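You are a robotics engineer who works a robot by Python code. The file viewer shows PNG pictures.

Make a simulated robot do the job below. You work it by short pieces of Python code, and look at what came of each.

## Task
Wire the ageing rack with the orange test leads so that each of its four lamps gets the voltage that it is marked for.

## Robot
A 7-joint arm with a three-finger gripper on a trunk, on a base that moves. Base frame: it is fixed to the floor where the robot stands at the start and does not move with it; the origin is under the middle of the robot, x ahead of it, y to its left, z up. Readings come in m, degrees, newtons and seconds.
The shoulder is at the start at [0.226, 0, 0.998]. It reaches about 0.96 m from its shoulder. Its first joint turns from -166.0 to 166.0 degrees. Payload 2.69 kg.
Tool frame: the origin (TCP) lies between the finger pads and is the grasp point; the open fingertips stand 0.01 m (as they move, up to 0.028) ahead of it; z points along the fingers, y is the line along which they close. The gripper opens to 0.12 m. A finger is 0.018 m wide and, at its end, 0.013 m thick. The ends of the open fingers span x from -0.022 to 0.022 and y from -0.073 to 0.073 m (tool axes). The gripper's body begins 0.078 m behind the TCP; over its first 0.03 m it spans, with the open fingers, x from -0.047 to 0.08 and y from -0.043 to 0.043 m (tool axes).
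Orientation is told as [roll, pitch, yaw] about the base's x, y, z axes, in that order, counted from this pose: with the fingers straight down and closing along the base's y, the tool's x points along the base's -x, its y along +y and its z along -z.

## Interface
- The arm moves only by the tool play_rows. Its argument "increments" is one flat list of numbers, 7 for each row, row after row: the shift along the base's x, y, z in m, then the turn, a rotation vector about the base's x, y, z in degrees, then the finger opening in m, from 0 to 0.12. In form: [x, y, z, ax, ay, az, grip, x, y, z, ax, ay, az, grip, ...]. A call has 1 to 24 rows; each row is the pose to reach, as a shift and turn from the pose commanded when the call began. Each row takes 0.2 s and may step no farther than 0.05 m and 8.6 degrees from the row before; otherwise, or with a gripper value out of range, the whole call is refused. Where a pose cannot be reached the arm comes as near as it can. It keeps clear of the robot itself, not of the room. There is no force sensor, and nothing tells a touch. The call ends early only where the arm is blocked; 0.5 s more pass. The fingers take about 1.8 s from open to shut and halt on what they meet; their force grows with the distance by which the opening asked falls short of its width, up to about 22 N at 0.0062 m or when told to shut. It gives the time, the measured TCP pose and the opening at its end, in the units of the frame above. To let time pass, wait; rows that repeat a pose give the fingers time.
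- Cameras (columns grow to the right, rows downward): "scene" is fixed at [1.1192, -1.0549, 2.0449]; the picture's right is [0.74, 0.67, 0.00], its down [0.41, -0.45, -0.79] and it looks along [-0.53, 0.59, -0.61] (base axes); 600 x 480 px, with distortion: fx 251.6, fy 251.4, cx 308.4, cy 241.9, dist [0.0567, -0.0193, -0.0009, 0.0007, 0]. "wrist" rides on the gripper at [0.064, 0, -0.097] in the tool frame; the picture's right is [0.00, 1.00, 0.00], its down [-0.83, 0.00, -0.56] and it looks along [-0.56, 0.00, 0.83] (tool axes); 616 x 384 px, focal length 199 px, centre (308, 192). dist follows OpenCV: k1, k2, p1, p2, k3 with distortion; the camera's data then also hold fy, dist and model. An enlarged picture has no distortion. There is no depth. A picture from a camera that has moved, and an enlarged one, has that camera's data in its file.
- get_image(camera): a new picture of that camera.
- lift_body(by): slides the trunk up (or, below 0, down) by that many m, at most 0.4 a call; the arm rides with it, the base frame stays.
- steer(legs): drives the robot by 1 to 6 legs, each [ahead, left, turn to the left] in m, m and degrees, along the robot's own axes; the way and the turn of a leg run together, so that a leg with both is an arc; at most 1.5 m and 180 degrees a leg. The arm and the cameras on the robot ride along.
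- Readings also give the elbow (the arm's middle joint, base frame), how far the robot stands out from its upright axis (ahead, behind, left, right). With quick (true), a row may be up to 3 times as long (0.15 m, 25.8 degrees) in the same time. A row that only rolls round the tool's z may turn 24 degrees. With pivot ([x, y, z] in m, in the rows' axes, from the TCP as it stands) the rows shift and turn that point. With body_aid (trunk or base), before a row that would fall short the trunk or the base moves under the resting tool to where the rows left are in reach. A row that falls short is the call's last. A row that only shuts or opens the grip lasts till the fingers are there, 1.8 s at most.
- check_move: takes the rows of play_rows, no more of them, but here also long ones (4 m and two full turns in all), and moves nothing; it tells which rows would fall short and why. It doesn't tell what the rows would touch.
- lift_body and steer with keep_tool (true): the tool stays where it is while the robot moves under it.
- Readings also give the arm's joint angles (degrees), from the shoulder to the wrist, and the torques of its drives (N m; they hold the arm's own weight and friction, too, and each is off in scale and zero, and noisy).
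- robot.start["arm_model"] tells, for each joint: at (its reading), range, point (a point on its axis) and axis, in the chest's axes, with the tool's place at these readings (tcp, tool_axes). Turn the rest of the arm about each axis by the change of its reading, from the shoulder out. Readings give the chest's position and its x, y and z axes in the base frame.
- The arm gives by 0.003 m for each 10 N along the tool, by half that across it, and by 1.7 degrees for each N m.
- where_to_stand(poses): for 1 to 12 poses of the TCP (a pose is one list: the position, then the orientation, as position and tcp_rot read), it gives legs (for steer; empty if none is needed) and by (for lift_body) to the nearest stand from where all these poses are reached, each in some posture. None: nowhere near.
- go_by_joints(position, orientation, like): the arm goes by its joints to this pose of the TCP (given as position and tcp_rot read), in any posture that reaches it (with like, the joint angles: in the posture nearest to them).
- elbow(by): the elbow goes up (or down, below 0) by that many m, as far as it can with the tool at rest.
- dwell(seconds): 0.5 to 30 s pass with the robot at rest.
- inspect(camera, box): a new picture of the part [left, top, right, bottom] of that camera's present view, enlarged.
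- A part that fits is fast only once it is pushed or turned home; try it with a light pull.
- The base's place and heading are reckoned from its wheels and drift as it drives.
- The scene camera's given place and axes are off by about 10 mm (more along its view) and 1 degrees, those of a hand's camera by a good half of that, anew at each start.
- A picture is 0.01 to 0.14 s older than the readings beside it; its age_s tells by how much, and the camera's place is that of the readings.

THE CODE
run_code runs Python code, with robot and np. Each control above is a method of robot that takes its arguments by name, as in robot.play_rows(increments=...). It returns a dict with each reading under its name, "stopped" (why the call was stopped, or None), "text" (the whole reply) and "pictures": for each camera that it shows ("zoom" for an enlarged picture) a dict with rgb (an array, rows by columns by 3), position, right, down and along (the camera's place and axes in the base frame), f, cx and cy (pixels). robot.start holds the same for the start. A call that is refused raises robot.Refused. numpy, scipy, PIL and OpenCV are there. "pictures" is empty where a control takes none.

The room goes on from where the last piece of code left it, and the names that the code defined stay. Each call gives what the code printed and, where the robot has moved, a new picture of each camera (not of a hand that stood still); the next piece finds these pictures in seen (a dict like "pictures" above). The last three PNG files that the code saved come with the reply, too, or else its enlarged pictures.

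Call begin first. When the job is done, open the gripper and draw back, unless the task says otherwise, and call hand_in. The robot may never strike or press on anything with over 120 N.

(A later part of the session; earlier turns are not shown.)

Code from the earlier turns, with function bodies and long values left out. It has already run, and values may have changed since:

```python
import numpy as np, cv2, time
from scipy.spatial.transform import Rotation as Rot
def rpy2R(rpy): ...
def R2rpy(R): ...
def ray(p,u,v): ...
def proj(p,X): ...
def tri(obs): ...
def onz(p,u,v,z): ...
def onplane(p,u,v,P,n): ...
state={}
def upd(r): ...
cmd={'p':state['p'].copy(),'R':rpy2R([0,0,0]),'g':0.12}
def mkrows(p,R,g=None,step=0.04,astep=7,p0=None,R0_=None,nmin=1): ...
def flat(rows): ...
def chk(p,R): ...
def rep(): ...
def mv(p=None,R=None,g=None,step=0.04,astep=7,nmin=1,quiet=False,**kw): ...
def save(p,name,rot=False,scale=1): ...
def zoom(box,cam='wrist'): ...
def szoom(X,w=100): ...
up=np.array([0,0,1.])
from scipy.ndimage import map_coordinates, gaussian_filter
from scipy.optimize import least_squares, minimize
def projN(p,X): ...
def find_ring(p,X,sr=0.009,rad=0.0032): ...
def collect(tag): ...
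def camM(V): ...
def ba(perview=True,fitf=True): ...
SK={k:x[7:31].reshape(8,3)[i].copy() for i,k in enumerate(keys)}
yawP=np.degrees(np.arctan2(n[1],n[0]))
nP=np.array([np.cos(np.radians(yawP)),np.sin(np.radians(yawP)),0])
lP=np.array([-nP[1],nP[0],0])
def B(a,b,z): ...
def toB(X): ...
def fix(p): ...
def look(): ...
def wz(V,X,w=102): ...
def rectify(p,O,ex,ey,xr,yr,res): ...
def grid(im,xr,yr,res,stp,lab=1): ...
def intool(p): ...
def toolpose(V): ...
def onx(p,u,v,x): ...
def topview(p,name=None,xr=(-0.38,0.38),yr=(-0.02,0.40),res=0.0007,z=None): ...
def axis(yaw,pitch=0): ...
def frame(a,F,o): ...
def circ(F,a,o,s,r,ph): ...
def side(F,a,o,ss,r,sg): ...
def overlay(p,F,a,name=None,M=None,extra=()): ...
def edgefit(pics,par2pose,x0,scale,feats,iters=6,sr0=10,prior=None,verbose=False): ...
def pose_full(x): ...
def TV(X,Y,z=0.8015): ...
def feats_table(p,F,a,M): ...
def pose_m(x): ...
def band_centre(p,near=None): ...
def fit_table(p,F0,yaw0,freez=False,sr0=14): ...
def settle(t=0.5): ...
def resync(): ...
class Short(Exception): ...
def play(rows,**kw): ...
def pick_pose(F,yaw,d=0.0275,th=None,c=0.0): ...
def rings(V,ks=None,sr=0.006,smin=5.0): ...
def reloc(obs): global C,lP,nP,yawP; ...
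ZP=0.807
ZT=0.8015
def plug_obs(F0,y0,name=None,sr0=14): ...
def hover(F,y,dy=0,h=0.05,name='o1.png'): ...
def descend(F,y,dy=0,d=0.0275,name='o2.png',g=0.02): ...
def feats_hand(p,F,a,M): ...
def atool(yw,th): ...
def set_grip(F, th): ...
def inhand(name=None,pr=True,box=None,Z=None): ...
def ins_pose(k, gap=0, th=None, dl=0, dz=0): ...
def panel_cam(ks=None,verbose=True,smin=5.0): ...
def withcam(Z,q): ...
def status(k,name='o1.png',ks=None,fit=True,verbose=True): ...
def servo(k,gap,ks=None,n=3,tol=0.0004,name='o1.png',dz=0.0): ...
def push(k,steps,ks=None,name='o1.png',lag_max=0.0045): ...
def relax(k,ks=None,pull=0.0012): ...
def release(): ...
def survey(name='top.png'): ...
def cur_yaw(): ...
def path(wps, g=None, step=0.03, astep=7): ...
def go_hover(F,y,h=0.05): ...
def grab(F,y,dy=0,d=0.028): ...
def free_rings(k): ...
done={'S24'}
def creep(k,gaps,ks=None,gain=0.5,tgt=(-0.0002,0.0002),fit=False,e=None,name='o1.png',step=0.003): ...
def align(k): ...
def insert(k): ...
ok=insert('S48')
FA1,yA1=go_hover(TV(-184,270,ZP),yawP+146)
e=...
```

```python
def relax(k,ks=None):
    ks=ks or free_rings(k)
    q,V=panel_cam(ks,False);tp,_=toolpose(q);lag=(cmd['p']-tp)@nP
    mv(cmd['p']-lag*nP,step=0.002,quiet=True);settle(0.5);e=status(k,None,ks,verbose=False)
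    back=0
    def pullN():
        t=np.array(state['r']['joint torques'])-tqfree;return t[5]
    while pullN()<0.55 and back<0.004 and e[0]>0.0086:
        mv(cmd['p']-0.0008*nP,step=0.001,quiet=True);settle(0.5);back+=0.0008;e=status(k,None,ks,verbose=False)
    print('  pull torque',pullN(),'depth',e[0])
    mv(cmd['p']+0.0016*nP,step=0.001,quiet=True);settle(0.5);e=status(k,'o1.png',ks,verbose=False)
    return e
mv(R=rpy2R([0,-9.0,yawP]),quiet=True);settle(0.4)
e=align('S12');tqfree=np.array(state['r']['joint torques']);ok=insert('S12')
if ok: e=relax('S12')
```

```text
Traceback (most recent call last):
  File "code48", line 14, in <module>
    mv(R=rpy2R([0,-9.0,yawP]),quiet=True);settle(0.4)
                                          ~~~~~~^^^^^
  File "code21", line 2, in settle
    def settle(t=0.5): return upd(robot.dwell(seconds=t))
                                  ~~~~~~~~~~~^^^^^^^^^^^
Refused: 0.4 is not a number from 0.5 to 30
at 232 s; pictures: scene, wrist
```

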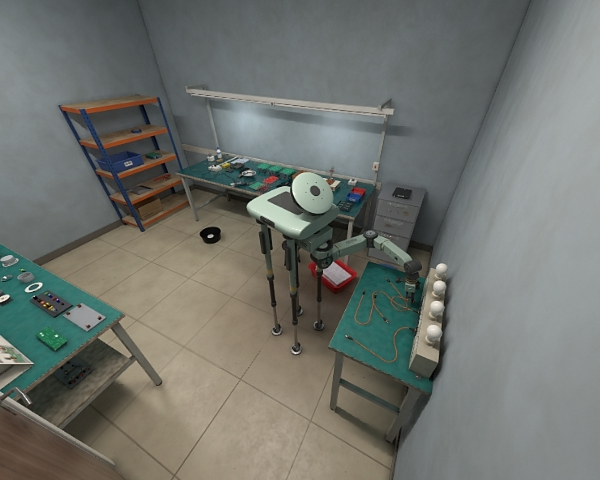

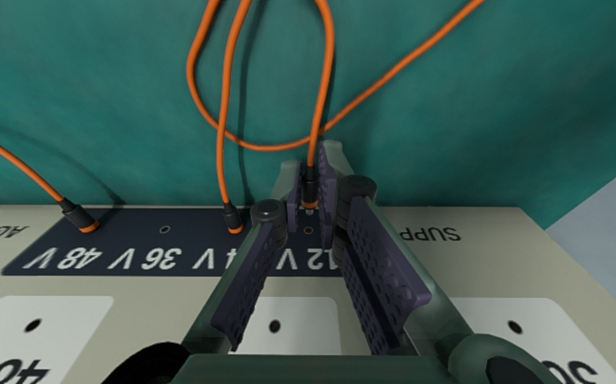

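```python
settle(0.5)
e=align('S12');tqfree=np.array(state['r']['joint torques']);ok=insert('S12')
if ok: e=relax('S12')
```

```text
S12: tip in/left/up mm [-28.3    0.37   4.52] plug yaw -0.0 pitch 2.7 tool pitch -9.2 | cmd-tool [-1.9 -0.5 -1. ] tq [-0.05, 11.76, -17.04, -0.38, 0.18, -0.16, 0.1]
S12: tip in/left/up mm [-16.28  -0.42   0.31] plug yaw -0.1 pitch 2.7 tool pitch -9.2 | cmd-tool [-1.7 -0.2 -0.5] tq [-0.31, 12.07, -17.23, -0.29, 0.21, -0.14, 0.09]
S12: tip in/left/up mm [-8.81 -0.43  0.18] plug yaw -0.1 pitch 2.8 tool pitch -9.3 | cmd-tool [-1.8 -0.1 -0.4] tq [0.14, 11.84, -16.83, -0.33, 0.22, -0.13, 0.11]
  in hand F [-29.16  -0.1   27.54] yaw 0.0 tilt 6.1 e 0.52 tip [-38.17  -0.09  28.5 ] open 0.0114
S12: tip in/left/up mm [-8.7  -0.27  0.41] plug yaw 0.1 pitch 3.2 tool pitch -9.3 | cmd-tool [-1.8 -0.2 -0.4] tq [0.14, 11.84, -16.83, -0.33, 0.22, -0.13, 0.11]
S12: tip in/left/up mm [-5.05 -0.54  0.45] plug yaw 0.2 pitch 3.1 tool pitch -9.2 | cmd-tool [-1.8  0.2 -0.6] tq [-0.33, 12.2, -17.14, -0.35, 0.19, -0.1, 0.12]
S12: tip in/left/up mm [-2.8  -0.46  0.39] plug yaw 0.2 pitch 3.1 tool pitch -9.2 | cmd-tool [-1.5  0.3 -0.7] tq [0.0, 12.39, -16.9, -0.22, 0.24, -0.16, 0.08]
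  in hand F [-29.2   -0.01  27.44] yaw 0.1 tilt 5.8 e 0.41 tip [-38.2    0.01  28.36] open 0.0114
S12: tip in/left/up mm [ 0.56 -0.12  0.39] plug yaw 0.4 pitch 3.3 tool pitch -9.1 | cmd-tool [-1.4  0.1 -0.6] tq [1.29, 12.52, -17.49, -0.29, 0.2, -0.63, 0.14]
  in hand F [-29.14  -0.01  27.59] yaw 0.2 tilt 6.2 e 0.47 tip [-38.13   0.02  28.57] open 0.0114
S12: tip in/left/up mm [ 1.37 -0.08  0.55] plug yaw 0.3 pitch 2.7 tool pitch -8.9 | cmd-tool [-0.3 -0.1 -1.1] tq [-0.58, 13.31, -18.23, -1.06, 0.64, -0.65, 0.1]
  in hand F [-29.16   0.    27.64] yaw 0.2 tilt 6.4 e 0.34 tip [-38.16   0.03  28.65] open 0.0114
S12: tip in/left/up mm [ 3.21 -0.1   0.45] plug yaw 0.4 pitch 2.3 tool pitch -8.7 | cmd-tool [-0.2  0.1 -1.2] tq [1.85, 12.96, -18.53, -1.23, 0.69, -1.46, 0.16]
  in hand F [-29.16  -0.01  27.64] yaw 0.2 tilt 6.3 e 0.40 tip [-38.16   0.02  28.64] open 0.0114
S12: tip in/left/up mm [ 3.95 -0.1   0.49] plug yaw 0.2 pitch 2.2 tool pitch -8.6 | cmd-tool [ 1.  -0.1 -1.3] tq [1.04, 12.99, -18.72, -1.98, 1.09, -1.73, 0.09]
  in hand F [-29.16   0.03  27.64] yaw 0.3 tilt 6.4 e 0.47 tip [-38.15   0.07  28.64] open 0.0114
S12: tip in/left/up mm [ 5.13 -0.13  0.47] plug yaw 0.4 pitch 1.9 tool pitch -8.3 | cmd-tool [ 1.7  0.1 -1.5] tq [2.3, 13.67, -19.57, -2.17, 1.34, -2.58, 0.12]
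  in hand F [-29.17  -0.01  27.62] yaw 0.2 tilt 6.3 e 0.53 tip [-38.16   0.02  28.62] open 0.0114
S12: tip in/left/up mm [ 8.07 -0.17  0.56] plug yaw 0.4 pitch 2.3 tool pitch -8.6 | cmd-tool [ 0.9  0.2 -1.4] tq [2.27, 12.82, -18.17, -1.29, 0.86, -1.91, 0.16]
  in hand F [-29.15   0.02  27.67] yaw 0.3 tilt 6.4 e 0.57 tip [-38.15   0.06  28.69] open 0.0114
S12: tip in/left/up mm [ 9.02 -0.12  0.66] plug yaw 0.4 pitch 2.2 tool pitch -8.6 | cmd-tool [ 1.4  0.1 -1.6] tq [2.29, 13.47, -19.16, -2.42, 1.17, -2.25, 0.13]
  in hand F [-29.06  -0.07  27.84] yaw 0.1 tilt 6.9 e 0.62 tip [-38.05  -0.05  28.93] open 0.0114
S12: tip in/left/up mm [ 9.12 -0.21  0.53] plug yaw 0.3 pitch 1.2 tool pitch -8.1 | cmd-tool [ 2.6  0.1 -2. ] tq [3.27, 13.71, -20.22, -3.14, 1.72, -3.53, 0.14]
HOME
  in hand F [-29.11  -0.08  28.01] yaw -0.0 tilt 7.3 e 0.75 tip [-38.09  -0.09  29.17] open 0.0114
S12: tip in/left/up mm [ 9.21 -0.28  0.36] plug yaw 0.2 pitch 1.3 tool pitch -8.6 | cmd-tool [ 0.2  0.2 -1.7] tq [3.02, 12.77, -18.22, -0.92, 0.66, -2.07, 0.11]
  in hand F [-29.06  -0.07  27.86] yaw 0.1 tilt 7.0 e 0.66 tip [-38.04  -0.06  28.96] open 0.0114
S12: tip in/left/up mm [ 9.08 -0.24  0.56] plug yaw 0.3 pitch 1.7 tool pitch -8.7 | cmd-tool [-0.5  0.1 -1.7] tq [1.42, 12.8, -17.77, -0.79, 0.64, -1.52, 0.12]
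  in hand F [-29.06  -0.09  27.88] yaw 0.1 tilt 7.0 e 0.64 tip [-38.05  -0.07  28.98] open 0.0114
S12: tip in/left/up mm [ 9.03 -0.24  0.56] plug yaw 0.2 pitch 2.0 tool pitch -9.0 | cmd-tool [-1.2  0.1 -1.5] tq [0.23, 11.94, -16.29, 0.12, 0.22, -0.42, 0.11]
  in hand F [-29.07  -0.08  27.9 ] yaw 0.1 tilt 7.0 e 0.67 tip [-38.06  -0.06  29.  ] open 0.0114
S12: tip in/left/up mm [ 9.04 -0.22  0.53] plug yaw 0.2 pitch 2.0 tool pitch -9.0 | cmd-tool [-1.9  0.  -1.5] tq [0.43, 12.26, -15.78, 0.28, 0.09, -0.18, 0.08]
  in hand F [-29.06  -0.05  27.86] yaw 0.1 tilt 7.0 e 0.63 tip [-38.05  -0.03  28.96] open 0.0114
S12: tip in/left/up mm [ 9.01 -0.18  0.62] plug yaw 0.3 pitch 2.4 tool pitch -9.3 | cmd-tool [-2.6  0.1 -1.3] tq [0.64, 11.67, -15.03, 1.0, -0.38, 0.35, 0.08]
  in hand F [-29.09  -0.06  27.92] yaw 0.3 tilt 7.1 e 0.70 tip [-38.08  -0.02  29.04] open 0.0114
S12: tip in/left/up mm [ 9.02 -0.19  0.49] plug yaw 0.3 pitch 2.3 tool pitch -9.4 | cmd-tool [-3.3 -0.  -1.2] tq [-0.48, 11.52, -14.21, 0.74, -0.41, 0.88, 0.14]
  pull torque 1.04 depth 0.009016199951555205
  in hand F [-29.1   -0.03  27.84] yaw 0.3 tilt 6.9 e 0.65 tip [-38.09   0.02  28.92] open 0.0114
S12: tip in/left/up mm [ 9.   -0.14  0.53] plug yaw 0.4 pitch 2.3 tool pitch -9.2 | cmd-tool [-1.8  0.  -1.3] tq [-0.01, 11.81, -14.89, 0.27, -0.01, 0.08, 0.11]
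at 254 s; pictures: scene, wrist, o1.png
```

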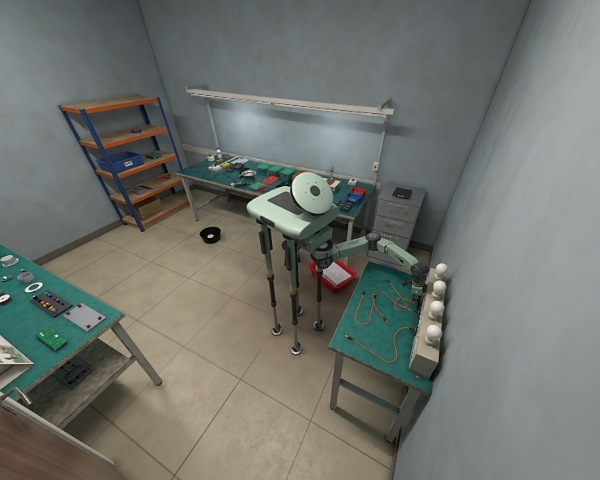

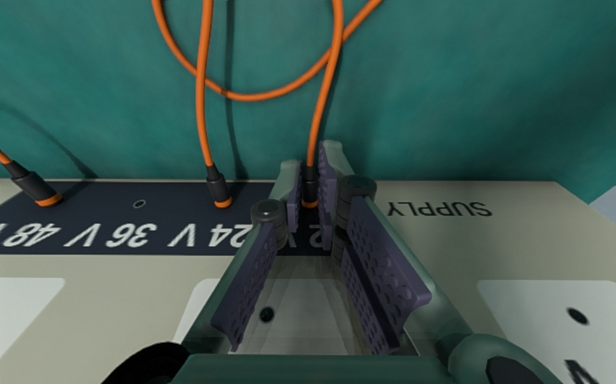

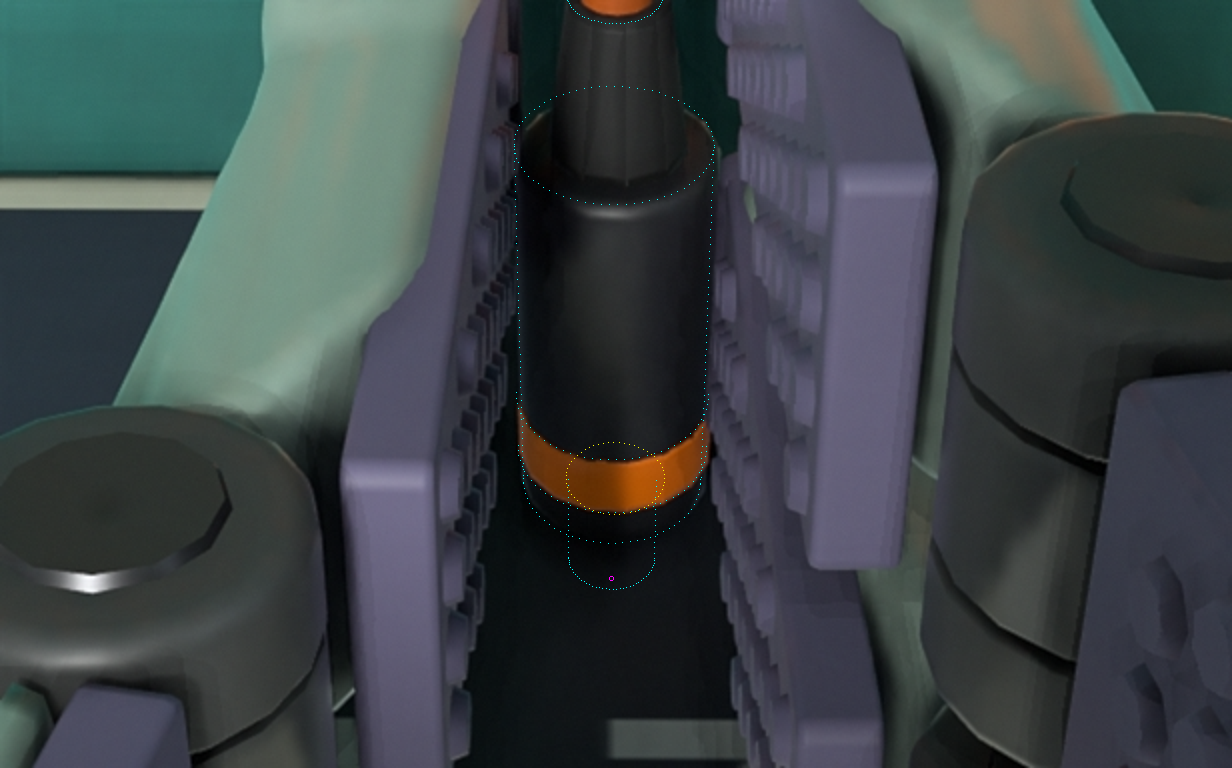

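```python
done.add('S12');release();survey()
```

```text
at 265 s; pictures: scene, wrist, top.png
```

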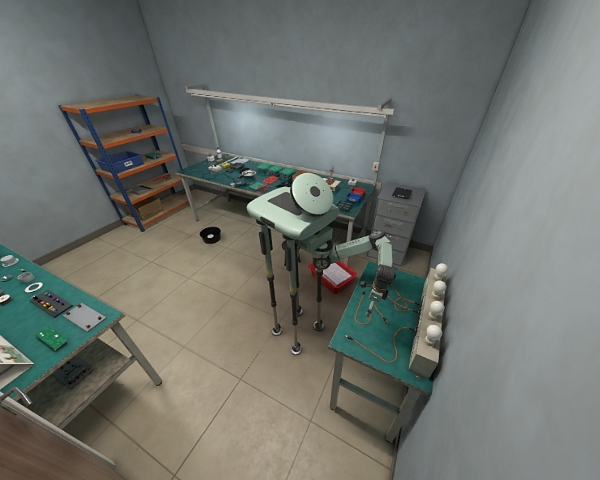

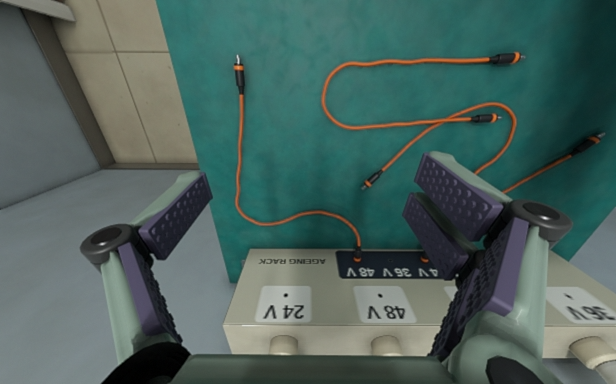

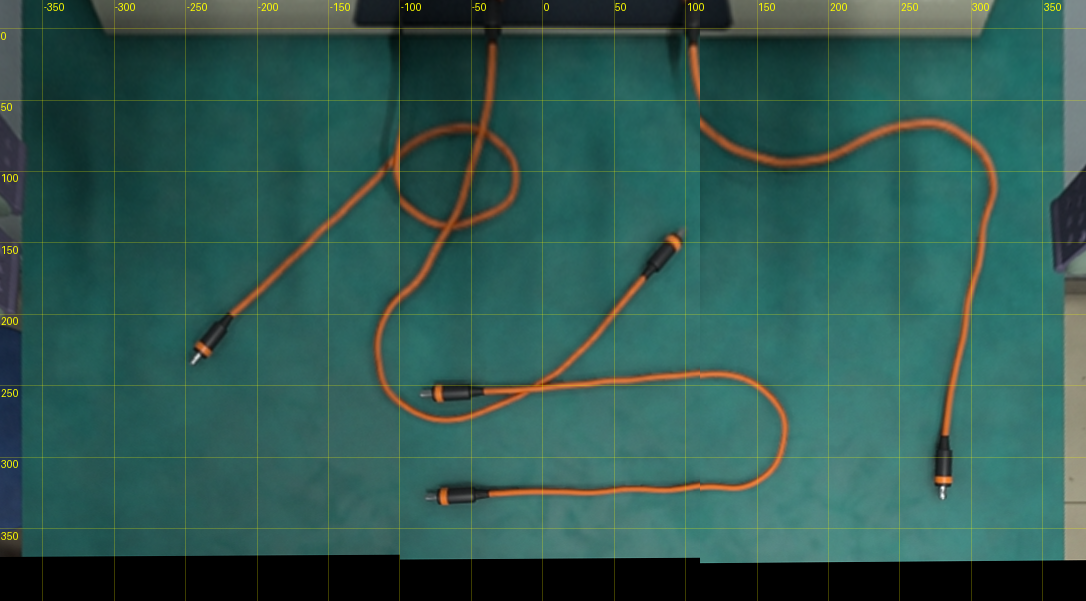

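```python
Pc=TV(60,247,ZT+0.002);yc=yawP+87
path([(TV(60,247,0.93),0,yc),(Pc+[0,0,0.0253+0.03],0,yc)],g=0.024);settle(0.6)
def cable_obs(Pc,yc):
    V=look();Z=wz(V,Pc);a=axis(yc);l=axis(yc+90)
    im=rectify(Z,Pc,l,a,(-0.012,0.012),(-0.02,0.02),0.0002).astype(float);m=(im[...,0]-im[...,2])/(im.sum(2)+30)>0.2
    ys,xs=np.nonzero(m);k,b=np.polyfit(ys*0.0002-0.02,xs*0.0002-0.012,1);print('cable off',b*1000,'ang',np.degrees(np.arctan(k)),m.sum())
    tp,tR=toolpose(V)
    return Pc+b*l,yc+np.degrees(np.arctan(k)),tp
Pc,yc,tp=cable_obs(Pc,yc);rep()
```

```text
cable off -1.2018866129171208 ang 7.534270909016157 4138
t 268.9 p [ 0.7668 -0.0994  0.8586] rpy [  0.   0. 102.] open 0.024 err mm [-0.8363 -0.5601 -0.2   ] rot [0.     0.     0.0288] 
 q [-65.1, 104.9, 82.2, 125.5, 73.5, 87.6, 17.2] tq [-0.2, 8.41, -14.79, -2.56, 0.07, 0.09, 0.11] elbow [0.5604, 0.1979, 1.0984]
at 269 s; pictures: scene, wrist, 1186_zoom.png
```

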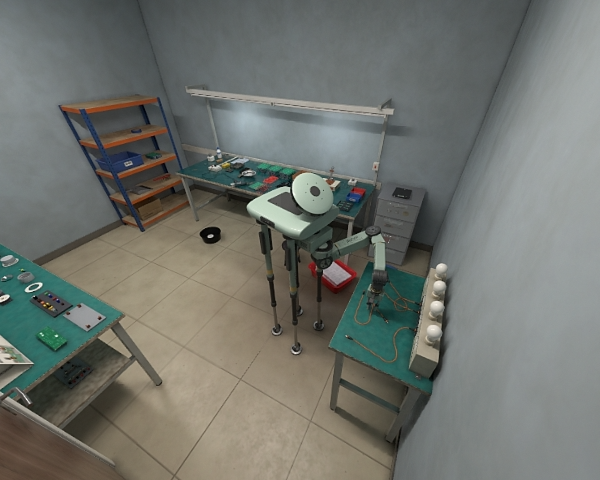

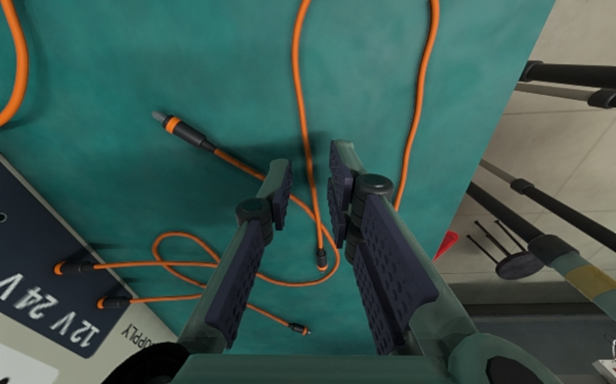

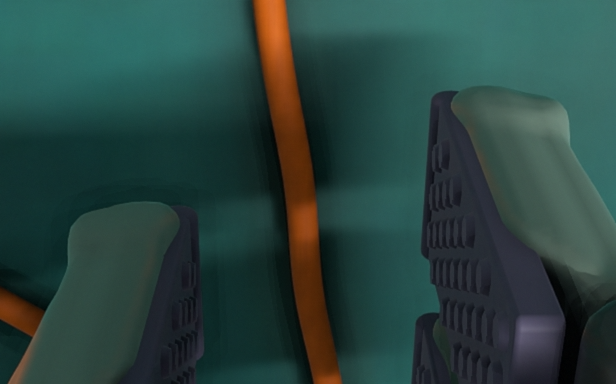

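```python
yc=yawP+93;R=rpy2R([0,0,yc])
mv([Pc[0],Pc[1],0.835],R,g=0.014,step=0.012,quiet=True);settle(0.5);tq0=np.array(state['r']['joint torques'])
for z in (0.829,0.827,0.8255,0.824):
    mv([Pc[0],Pc[1],z],quiet=True);settle(0.5);dq=np.array(state['r']['joint torques'])-tq0;print(z,state['p'][2],dq[1:4])
    if np.hypot(dq[1],dq[2])>1.6: break
mv(g=0.0,quiet=True);settle(0.8);rep()
mv(cmd['p']+[0,0,0.03],step=0.008);settle(0.5)
```

```text
0.829 0.8285 [ 0.5   0.1  -0.03]
0.827 0.8279 [-0.14  1.25  0.47]
0.8255 0.8279 [0.36 3.03 0.04]
t 275.1 p [ 0.7685 -0.0972  0.8264] rpy [ -0.    0.1 108. ] open 0.0034 err mm [-0.312   1.3906  0.9   ] rot [-0.0951 -0.0309  0.0288] 
 q [-64.9, 103.5, 86.7, 126.3, 77.1, 84.6, 11.2] tq [0.0, 8.1, -13.38, -1.66, 0.03, -0.01, 0.1] elbow [0.5652, 0.2034, 1.0834]
t 276.5 p [ 0.7697 -0.0982  0.8561] rpy [ -0.    0.1 108. ] open 0.0042 err mm [0.888  0.3906 0.6   ] rot [-0.0951 -0.0309  0.0288] 
 q [-65.3, 105.3, 82.9, 125.1, 73.4, 86.8, 12.0] tq [0.37, 8.67, -14.3, -2.98, 0.03, 0.1, 0.06] elbow [0.5621, 0.1986, 1.0998]
at 278 s; pictures: scene, wrist
```

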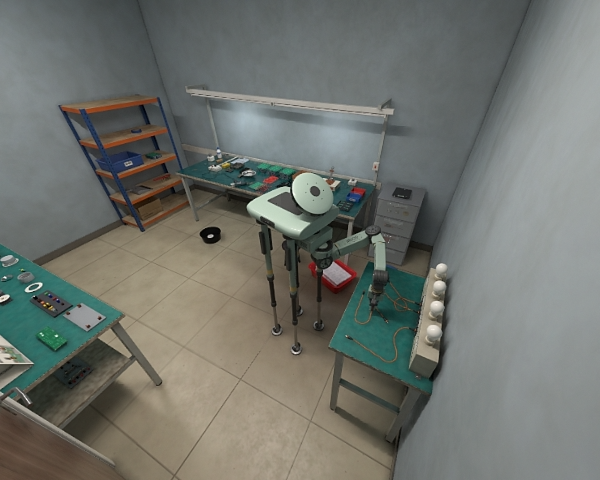

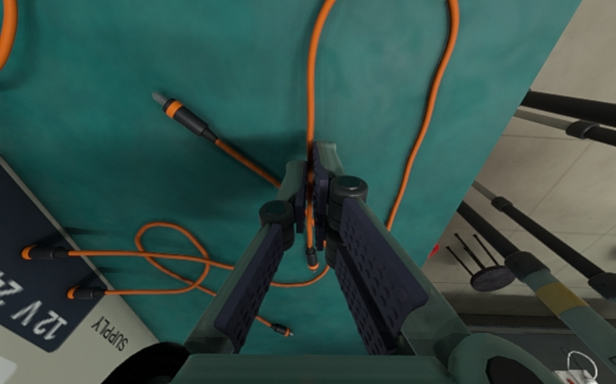

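```python
mv(TV(65,250,0.905),step=0.01,quiet=True);settle(0.6)
save(szoom(TV(20,250,0.84),70),'s0.png')
mv(TV(145,258,0.90),rpy2R([0,0,yawP+90]),step=0.008,quiet=True);settle(0.6)
save(szoom(TV(60,250,0.84),70),'s1.png')
```

```text
at 289 s; pictures: scene, wrist, s0.png, s1.png
```

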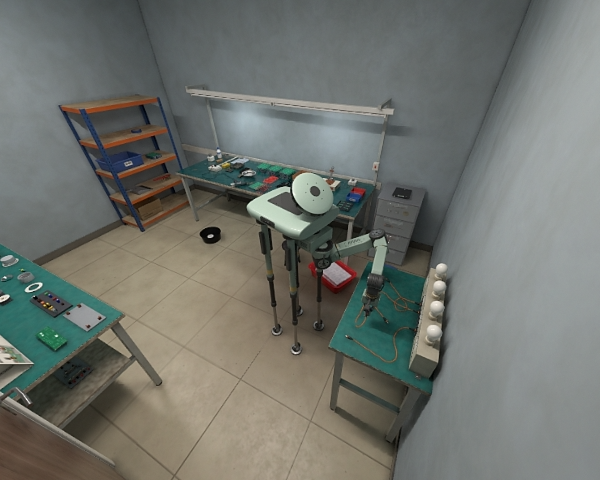

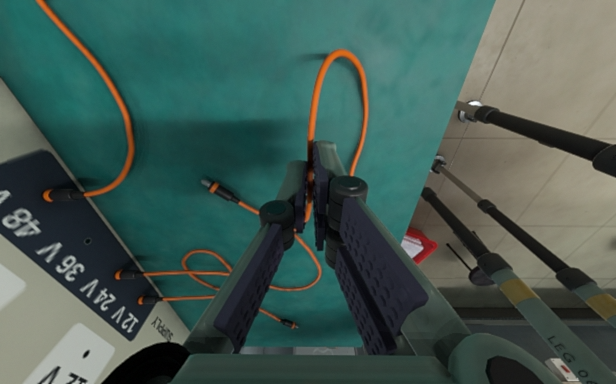

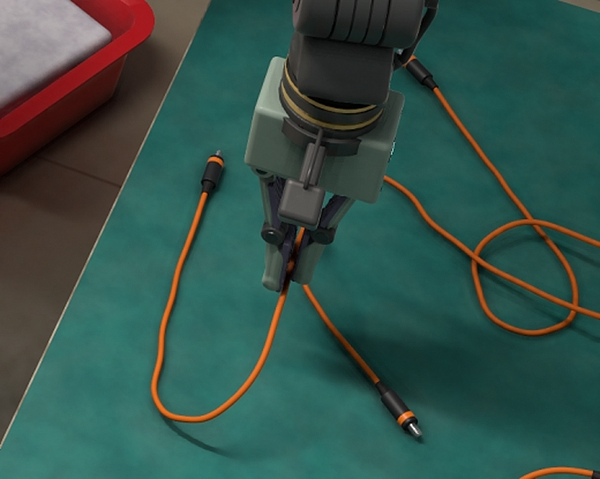

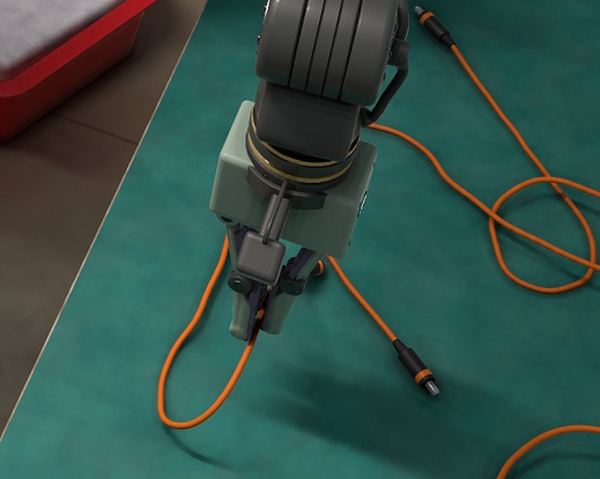

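```python
mv(TV(175,262,0.865),step=0.008,quiet=True)
mv(TV(185,263,0.8305),step=0.008,quiet=True);settle(0.5)
mv(g=0.018,quiet=True);settle(0.5)
mv(cmd['p']+[0,0,0.06],step=0.015,quiet=True)
path([(TV(150,240,0.99),0,yawP)])
survey()
```

```text
at 311 s; pictures: scene, wrist, top.png
```

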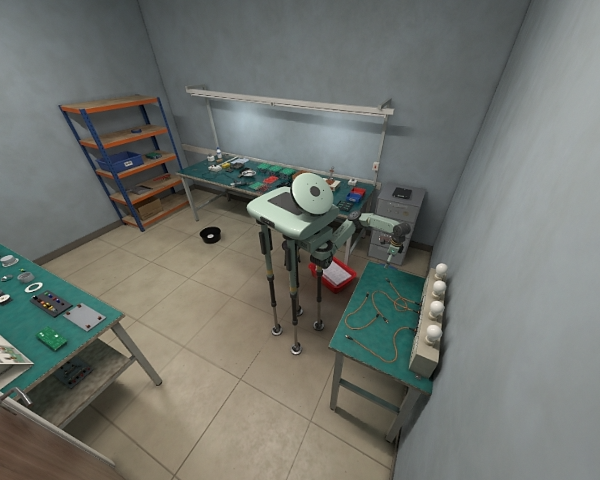

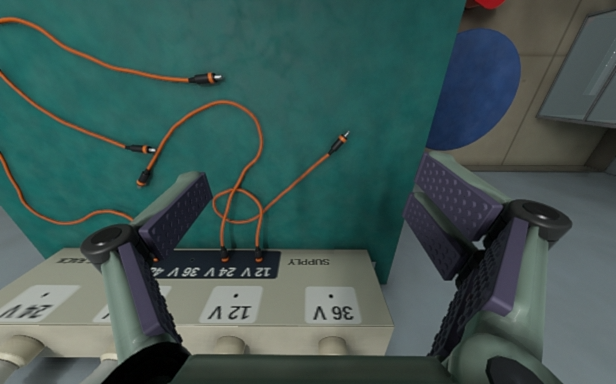

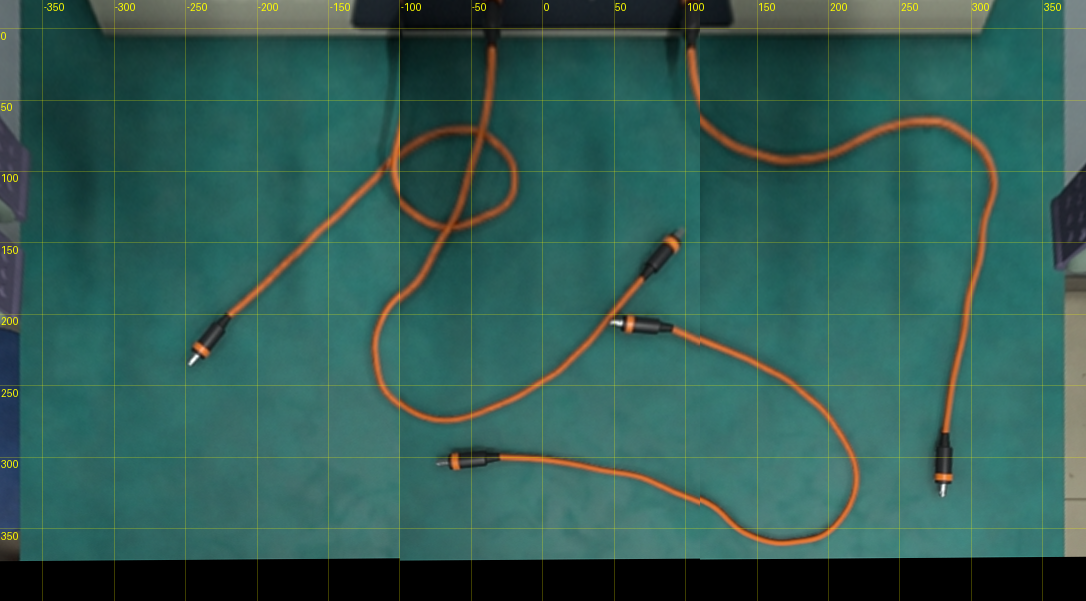

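```python
path([(B(-0.13,0.225,0.95),-40,yawP)],g=0.12);settle(0.6)
q,V=panel_cam([j for j in SK if j not in done])
def pview(Z,xr,zr,res): return rectify(Z,B(0,0,0),-lP,-up,xr,(-zr[1],-zr[0]),res)
ims=[]
for b in (0.225,0.075,-0.075,-0.225):
    mv(B(-0.13,b,0.95),quiet=True);settle(0.6);q,V=panel_cam([j for j in SK if j not in done])
    Z=withcam(zoom([208,110,408,235]),q);ims.append(pview(Z,(-b-0.075,-b+0.075),(0.80,0.955),0.0005))
grid(np.hstack(ims),(-0.3,0.3),(-0.955,-0.80),0.0005,0.02).save('panel.png')
```

```text
rings ['S36', 'L48', 'L36'] corr [ 0.74 -0.68  0.53  0.05  0.04 -0.03] res [-0.4  0.1  0.2 -0.2  0.   0.1]
  rings ['S36', 'L48', 'L36'] corr [ 0.77 -0.74  0.56  0.05  0.04 -0.04] res [-0.4  0.1  0.2 -0.2  0.   0.1]
  rings ['S36', 'L12', 'L24'] corr [ 0.25  0.44  0.02  0.12 -0.03 -0.03] res [ 0.1  0.1 -0.1 -0.  -0.  -0.1]
  rings ['S36', 'L48', 'L36'] corr [-0.04 -1.12  0.16  0.05  0.02 -0.09] res [ 0.1 -0.1 -0.1  0.   0.   0. ]
  rings ['S36', 'L12', 'L24'] corr [ 0.23 -0.1   0.1   0.05  0.03 -0.12] res [ 0.2  0.  -0.1 -0.  -0.1 -0. ]
at 320 s; pictures: scene, wrist, panel.png
```

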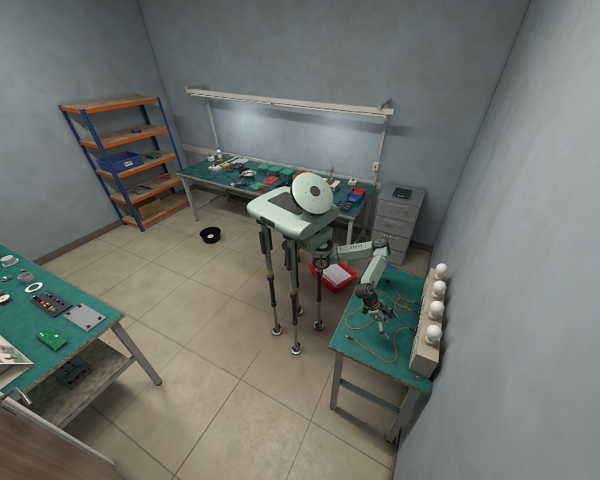

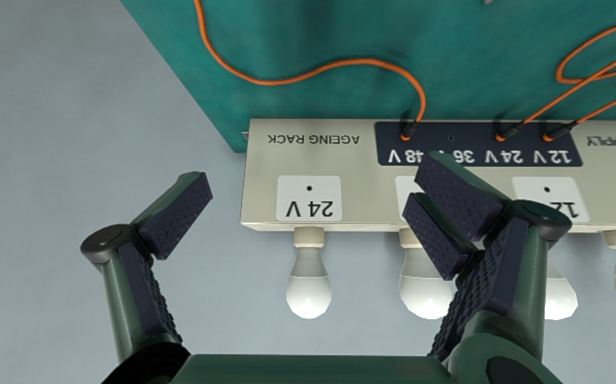

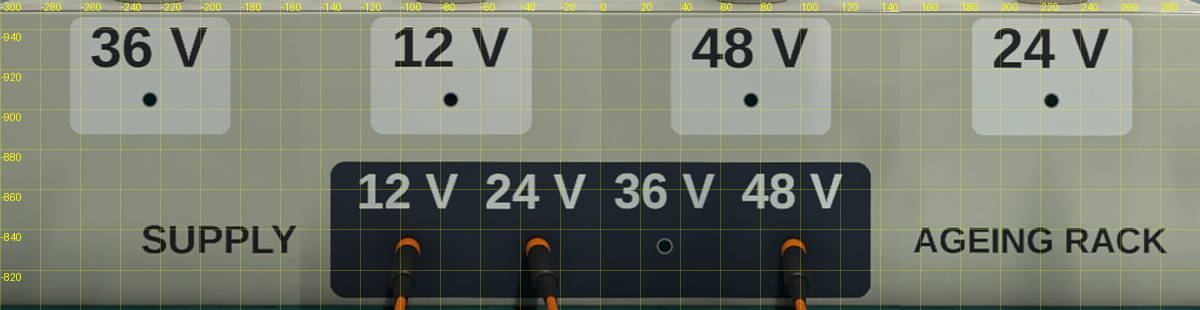

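```python
LMs=[(-240,931),(-206,931),(-88,931),(-55,931),(62,931),(95,931),(210,931),(246,931),(-108,859),(-80,859),(-44,859),(-16,859),(20,859),(48,859),(84,859),(112,859),(-215,835),(-170,835),(175,835),(215,835),(262,835)]
LM={}
RES=0.00015;HP=0.0111
def lmX(k): return B(0,-k[0]/1000,k[1]/1000)
def gray(im): return gaussian_filter(im.astype(np.float32).mean(2),1.5).astype(np.float32)
for b in (-0.225,-0.075,0.075,0.225):
    mv(B(-0.13,b,0.95),quiet=True);settle(0.6);q,V=panel_cam([j for j in SK if j not in done],False)
    for k in LMs:
        if abs(-k[0]/1000-b)<=0.075:
            Z=withcam(wz(V,lmX(k)),q);LM[k]=gray(rectify(Z,lmX(k),-lP,-up,(-HP,HP-1e-9),(-HP,HP-1e-9),RES))
print(len(LM))
def marks(V,nmax=8,sr=0.00405):
    out={};o=V['position']
    for k in sorted(LM,key=lambda k:np.linalg.norm(lmX(k)-o)):
        X=lmX(k);c=proj(V,X)
        if not(25<c[0]<591 and 25<c[1]<335) or abs((X-o)@lP)>0.2: continue
        z=wz(V,X);im=gray(rectify(z,X,-lP,-up,(-HP-sr,HP+sr-1e-9),(-HP-sr,HP+sr-1e-9),RES))
        m=cv2.matchTemplate(im,LM[k],cv2.TM_CCOEFF_NORMED);i,j=np.unravel_index(m.argmax(),m.shape)
        if m.max()<0.96 or not(0<i<m.shape[0]-1 and 0<j<m.shape[1]-1): continue
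        di=0.5*(m[i-1,j]-m[i+1,j])/(m[i-1,j]-2*m[i,j]+m[i+1,j]);dj=0.5*(m[i,j-1]-m[i,j+1])/(m[i,j-1]-2*m[i,j]+m[i,j+1])
        cc=X-lP*((j+dj)*RES-sr)-up*((i+di)*RES-sr);out[k]=(z,projN(z,cc),cc)
        if len(out)>=nmax: break
    return out
_pc={'t':None}
def panel_cam(ks=None,verbose=True,smin=5.0):
    key=(state['r']['t'],tuple(ks or ()))
    if _pc['t']==key and not verbose: return _pc['v']
    V=look();ob=rings(V,ks,sr=0.004,smin=smin) if ks else {};mk=marks(V,6)
    Xs={k:SK[k] for k in ob};Xs.update({k:lmX(k) for k in mk});ob={**ob,**mk}
    M0=camM(V);o0=V['position']
    def cam(x):
        q=dict(V);M=Rot.from_rotvec(x[3:],degrees=True).as_matrix()@M0;q['position']=o0+x[:3]*1e-3;q['right'],q['down'],q['along']=M.T;return q
    def res(x):
        q=cam(x);out=[]
        for k,(z,uv,cc) in ob.items():
            d=camM(q).T@(Xs[k]-q['position']);out+=list((np.array([z['cx'],z['cy']])+z['f']*d[:2]/d[2]-uv)/(0.6 if k in SK else 1.2))
        return np.array(out+list(x[:3]/1.0)+list(x[3:]/0.15))
    o=least_squares(res,np.zeros(6),loss='soft_l1')
    if verbose or len(ob)<3: print('  marks',list(ob),'corr',np.round(o.x,2),'res',np.round(o.fun[:-6],1))
    _pc['t']=key;_pc['v']=(cam(o.x),V)
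    return cam(o.x),V
mv(B(-0.08,0.075,0.935),rpy2R([0,-9,yawP]),g=0.012);settle(0.8)
q1,_=panel_cam([j for j in SK if j not in done]);q2,_=panel_cam([]);print((q1['position']-q2['position'])*1000)
```

```text
21
t 327.7 p [0.8942 0.0765 0.9343] rpy [ 0.2 -9.  15.1] open 0.0123 err mm [ 0.1073  1.7807 -0.7   ] rot [0.1908 0.0512 0.1601] 
 q [-69.8, 103.6, 77.6, 97.3, 81.2, 94.0, 135.7] tq [-0.85, 10.94, -16.12, -1.92, 0.24, -0.16, 0.08] elbow [0.5362, 0.215, 1.0944]
  marks ['S36', 'L12', 'L48', 'L36', (-206, 931), (62, 931), (20, 859), (-240, 931), (95, 931), (48, 859)] corr [-0.77 -0.72  0.46  0.13 -0.02 -0.05] res [ 0.3  0.  -0.2  1.   1.4  0.4 -0.8  0.2  1.  -0.4 -0.3 -0.4 -0.7 -0.6  0.9 -0.4 -0.7 -0.5 -0.8 -0.6]
  marks [(-206, 931), (62, 931), (20, 859), (-240, 931), (95, 931), (48, 859)] corr [-0.86 -0.68  0.65  0.11  0.03 -0.06] res [ 0.2  0.1  0.2 -0.1 -0.4  0.1 -0.   0.1  0.1 -0.2 -0.4  0. ]
[ 0.0954 -0.0417 -0.1945]
at 329 s; pictures: scene, wrist, 1348_zoom.png, 1349_zoom.png, 1350_zoom.png
```

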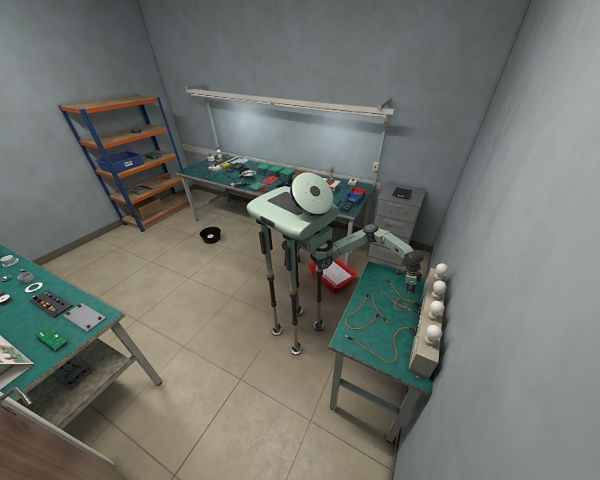

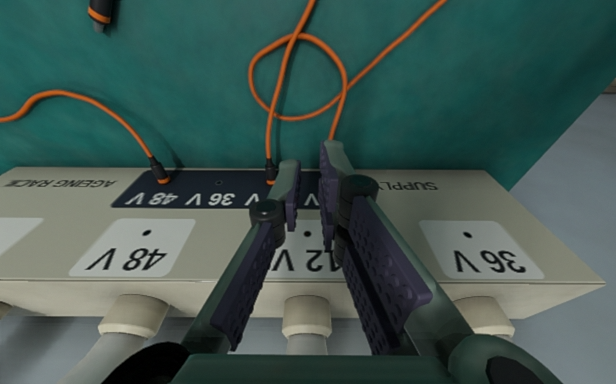

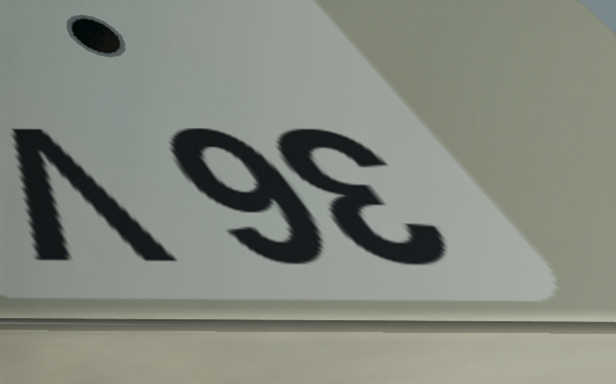

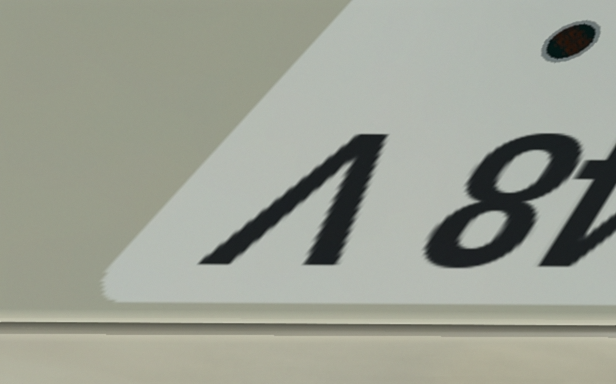

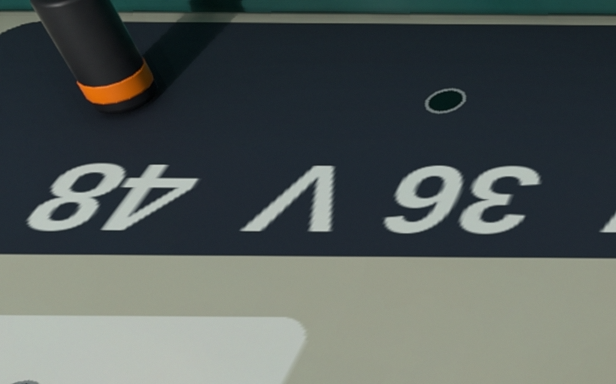

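```python
mv(cmd['p']-0.05*nP,quiet=True)
FB2,yB2=go_hover(TV(94,147,ZP),-28.3)
```

```text
plug [-0.1482 -0.091   0.807 ] yaw -25.5 e 0.55 | free z 0.8054 | in tool [-21.   -0.   78.1] | tool z cam 0.8804 read 0.8813 cmd 0.8813 tq [9.99, -15.87, -1.79]
t 332.9 p [ 0.8455 -0.0901  0.8813] rpy [  0.3  -6.8 -28.2] open 0.0298 err mm [-0.6874  1.3018  0.0224] rot [0.357  0.0352 0.136 ] 
 q [-61.1, 98.3, 78.0, 114.4, 80.7, 91.3, 153.8] tq [0.16, 9.99, -15.87, -1.79, 0.15, -0.11, 0.09] elbow [0.5855, 0.1937, 1.0588]
at 333 s; pictures: scene, wrist, o1.png
```

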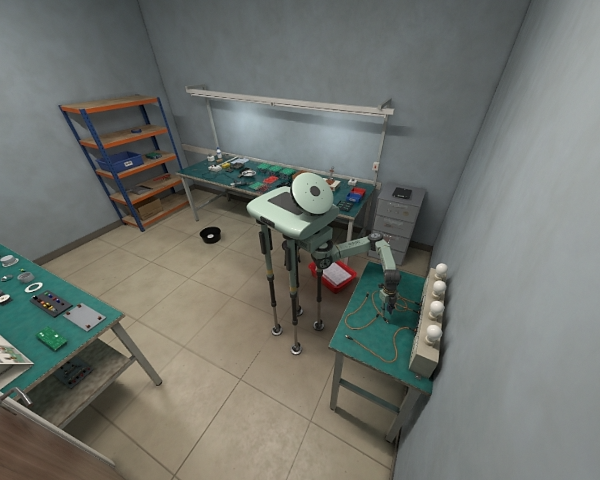

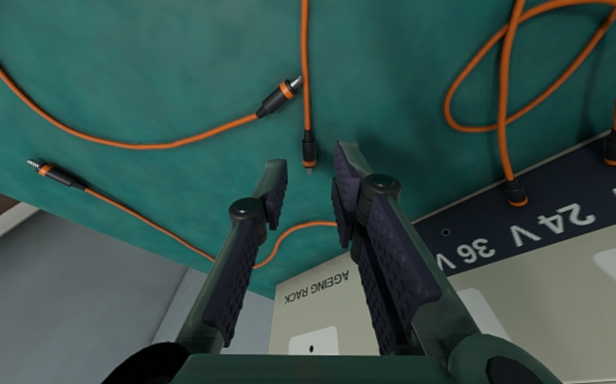

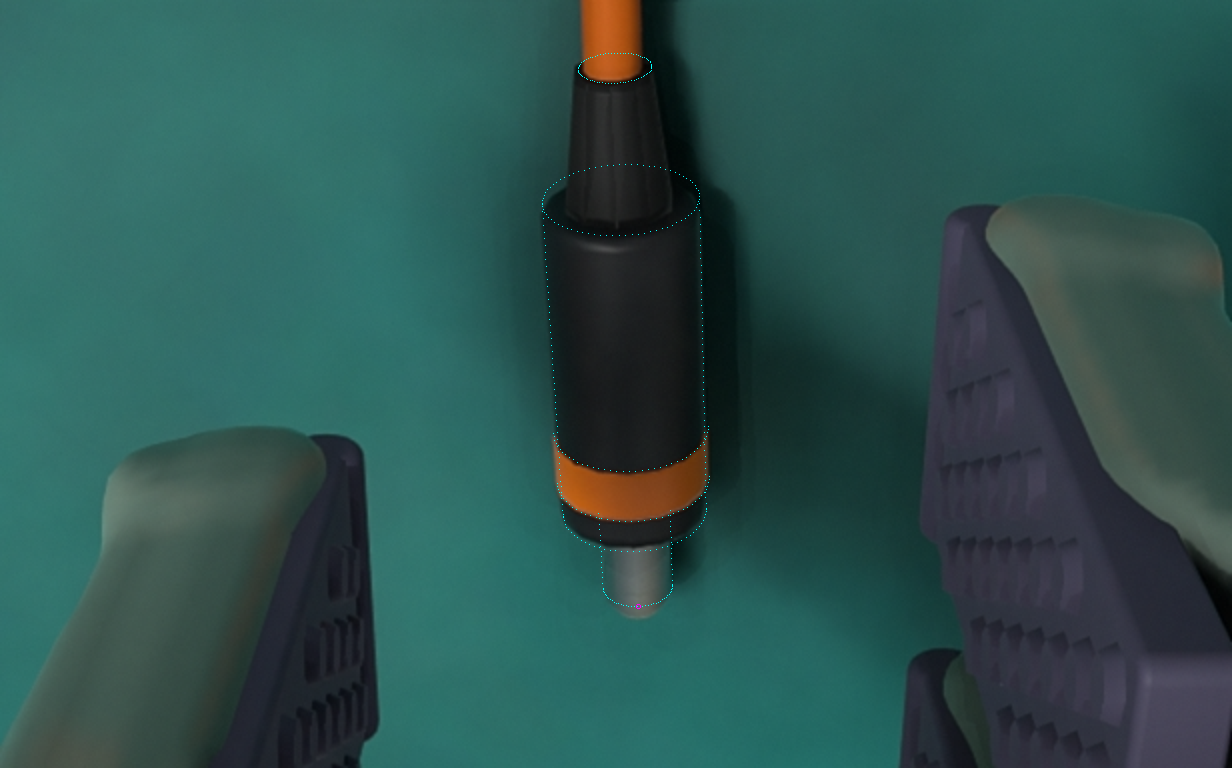

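```python
grab(FB2,yB2,d=0.0275)
if 0.010<state['open']<0.013:
    p,R=ins_pose('L24',0.03,th=8.0)
    path([(TV(95,120,0.90),-7,-15),(TV(150,95,0.93),-7.5,0),(p+[0,0,0.002],-8.0,yawP)],step=0.012,astep=4)
    settle(0.6);e=status('L24',ks=[j for j in SK if j not in done])
```

```text
plug [-0.1487 -0.0921  0.807 ] yaw -25.4 e 0.81 | free z 0.8050 | in tool [-26.7  -3.   44.6] | tool z cam 0.8461 read 0.8477 cmd 0.8473 tq [10.25, -16.15, -1.26]
  plug [-0.1481 -0.0923  0.807 ] yaw -25.2 e 0.76 | free z 0.8069 | in tool [-27.8  -0.3  35.8] | tool z cam 0.8390 read 0.8381 cmd 0.8383 tq [9.48, -16.22, -1.08]
  plug [-0.1475 -0.0941  0.807 ] yaw -25.3 e 1.26 | free z 0.8059 | in tool [-27.   -0.7  30.5] | tool z cam 0.8331 read 0.8327 cmd 0.8333 tq [10.02, -16.08, -0.84]
  plug [-0.1479 -0.0922  0.807 ] yaw -25.0 e 1.38 | free z 0.8066 | in tool [-27.    1.   28.3] | tool z cam 0.8315 read 0.8299 cmd 0.8303 tq [9.91, -15.92, -0.71]
  plug [-0.1484 -0.0912  0.807 ] yaw -25.0 e 1.39 | free z 0.8056 | in tool [-27.2   0.9  27.6] | tool z cam 0.8298 read 0.8301 cmd 0.8288 tq [9.64, -14.4, -0.76]
  plug [-0.1489 -0.0922  0.807 ] yaw -25.1 e 1.21 | free z 0.8054 | in tool [-27.1   1.1  27.3] | tool z cam 0.8293 read 0.8299 cmd 0.8273 tq [8.98, -12.16, -0.48]
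  dq [ 0.28 -1.04  3.92  0.36 -0.17  0.12 -0.05]
  in hand F [-27.65  -0.15  27.59] yaw -0.2 tilt 6.7 e 0.57 tip [-36.64  -0.18  28.65] open 0.0112
  in hand F [-27.69  -0.2   27.66] yaw -0.5 tilt 6.9 e 0.58 tip [-36.68  -0.28  28.74] open 0.0112
t 343.3 p [ 0.843  -0.092   0.8583] rpy [  0.4  -7.2 -25.4] open 0.0112 err mm [0.0617 1.2844 1.0224] rot [ 0.273  -0.3507 -0.0294] 
 q [-61.4, 97.1, 80.6, 116.0, 83.3, 89.2, 150.2] tq [-0.21, 9.41, -15.99, -1.7, 0.16, -0.07, 0.16] elbow [0.5823, 0.1934, 1.0539]
  marks ['S36', 'L48', 'L24', (95, 931), (62, 931), (112, 859), (84, 859), (48, 859)] corr [-0.27 -1.36  1.38 -0.05 -0.02  0.01] res [-0.3  0.2 -2.4  0.5 -0.3  0.2  0.5 -0.2  0.5 -0.3  0.9 -0.4  0.9 -0.4  0.9 -0.5]
  in hand F [-27.52  -0.23  27.77] yaw -0.6 tilt 7.2 e 0.57 tip [-36.5   -0.33  28.9 ] open 0.0112
L24: tip in/left/up mm [-28.78  -0.69   3.01] plug yaw -0.6 pitch 1.1 tool pitch -8.3 | cmd-tool [-1.3  0.3 -1. ] tq [-0.03, 13.45, -15.69, -2.61, 0.22, 0.0, 0.15]
at 351 s; pictures: scene, wrist, o2.png, o1.png
```

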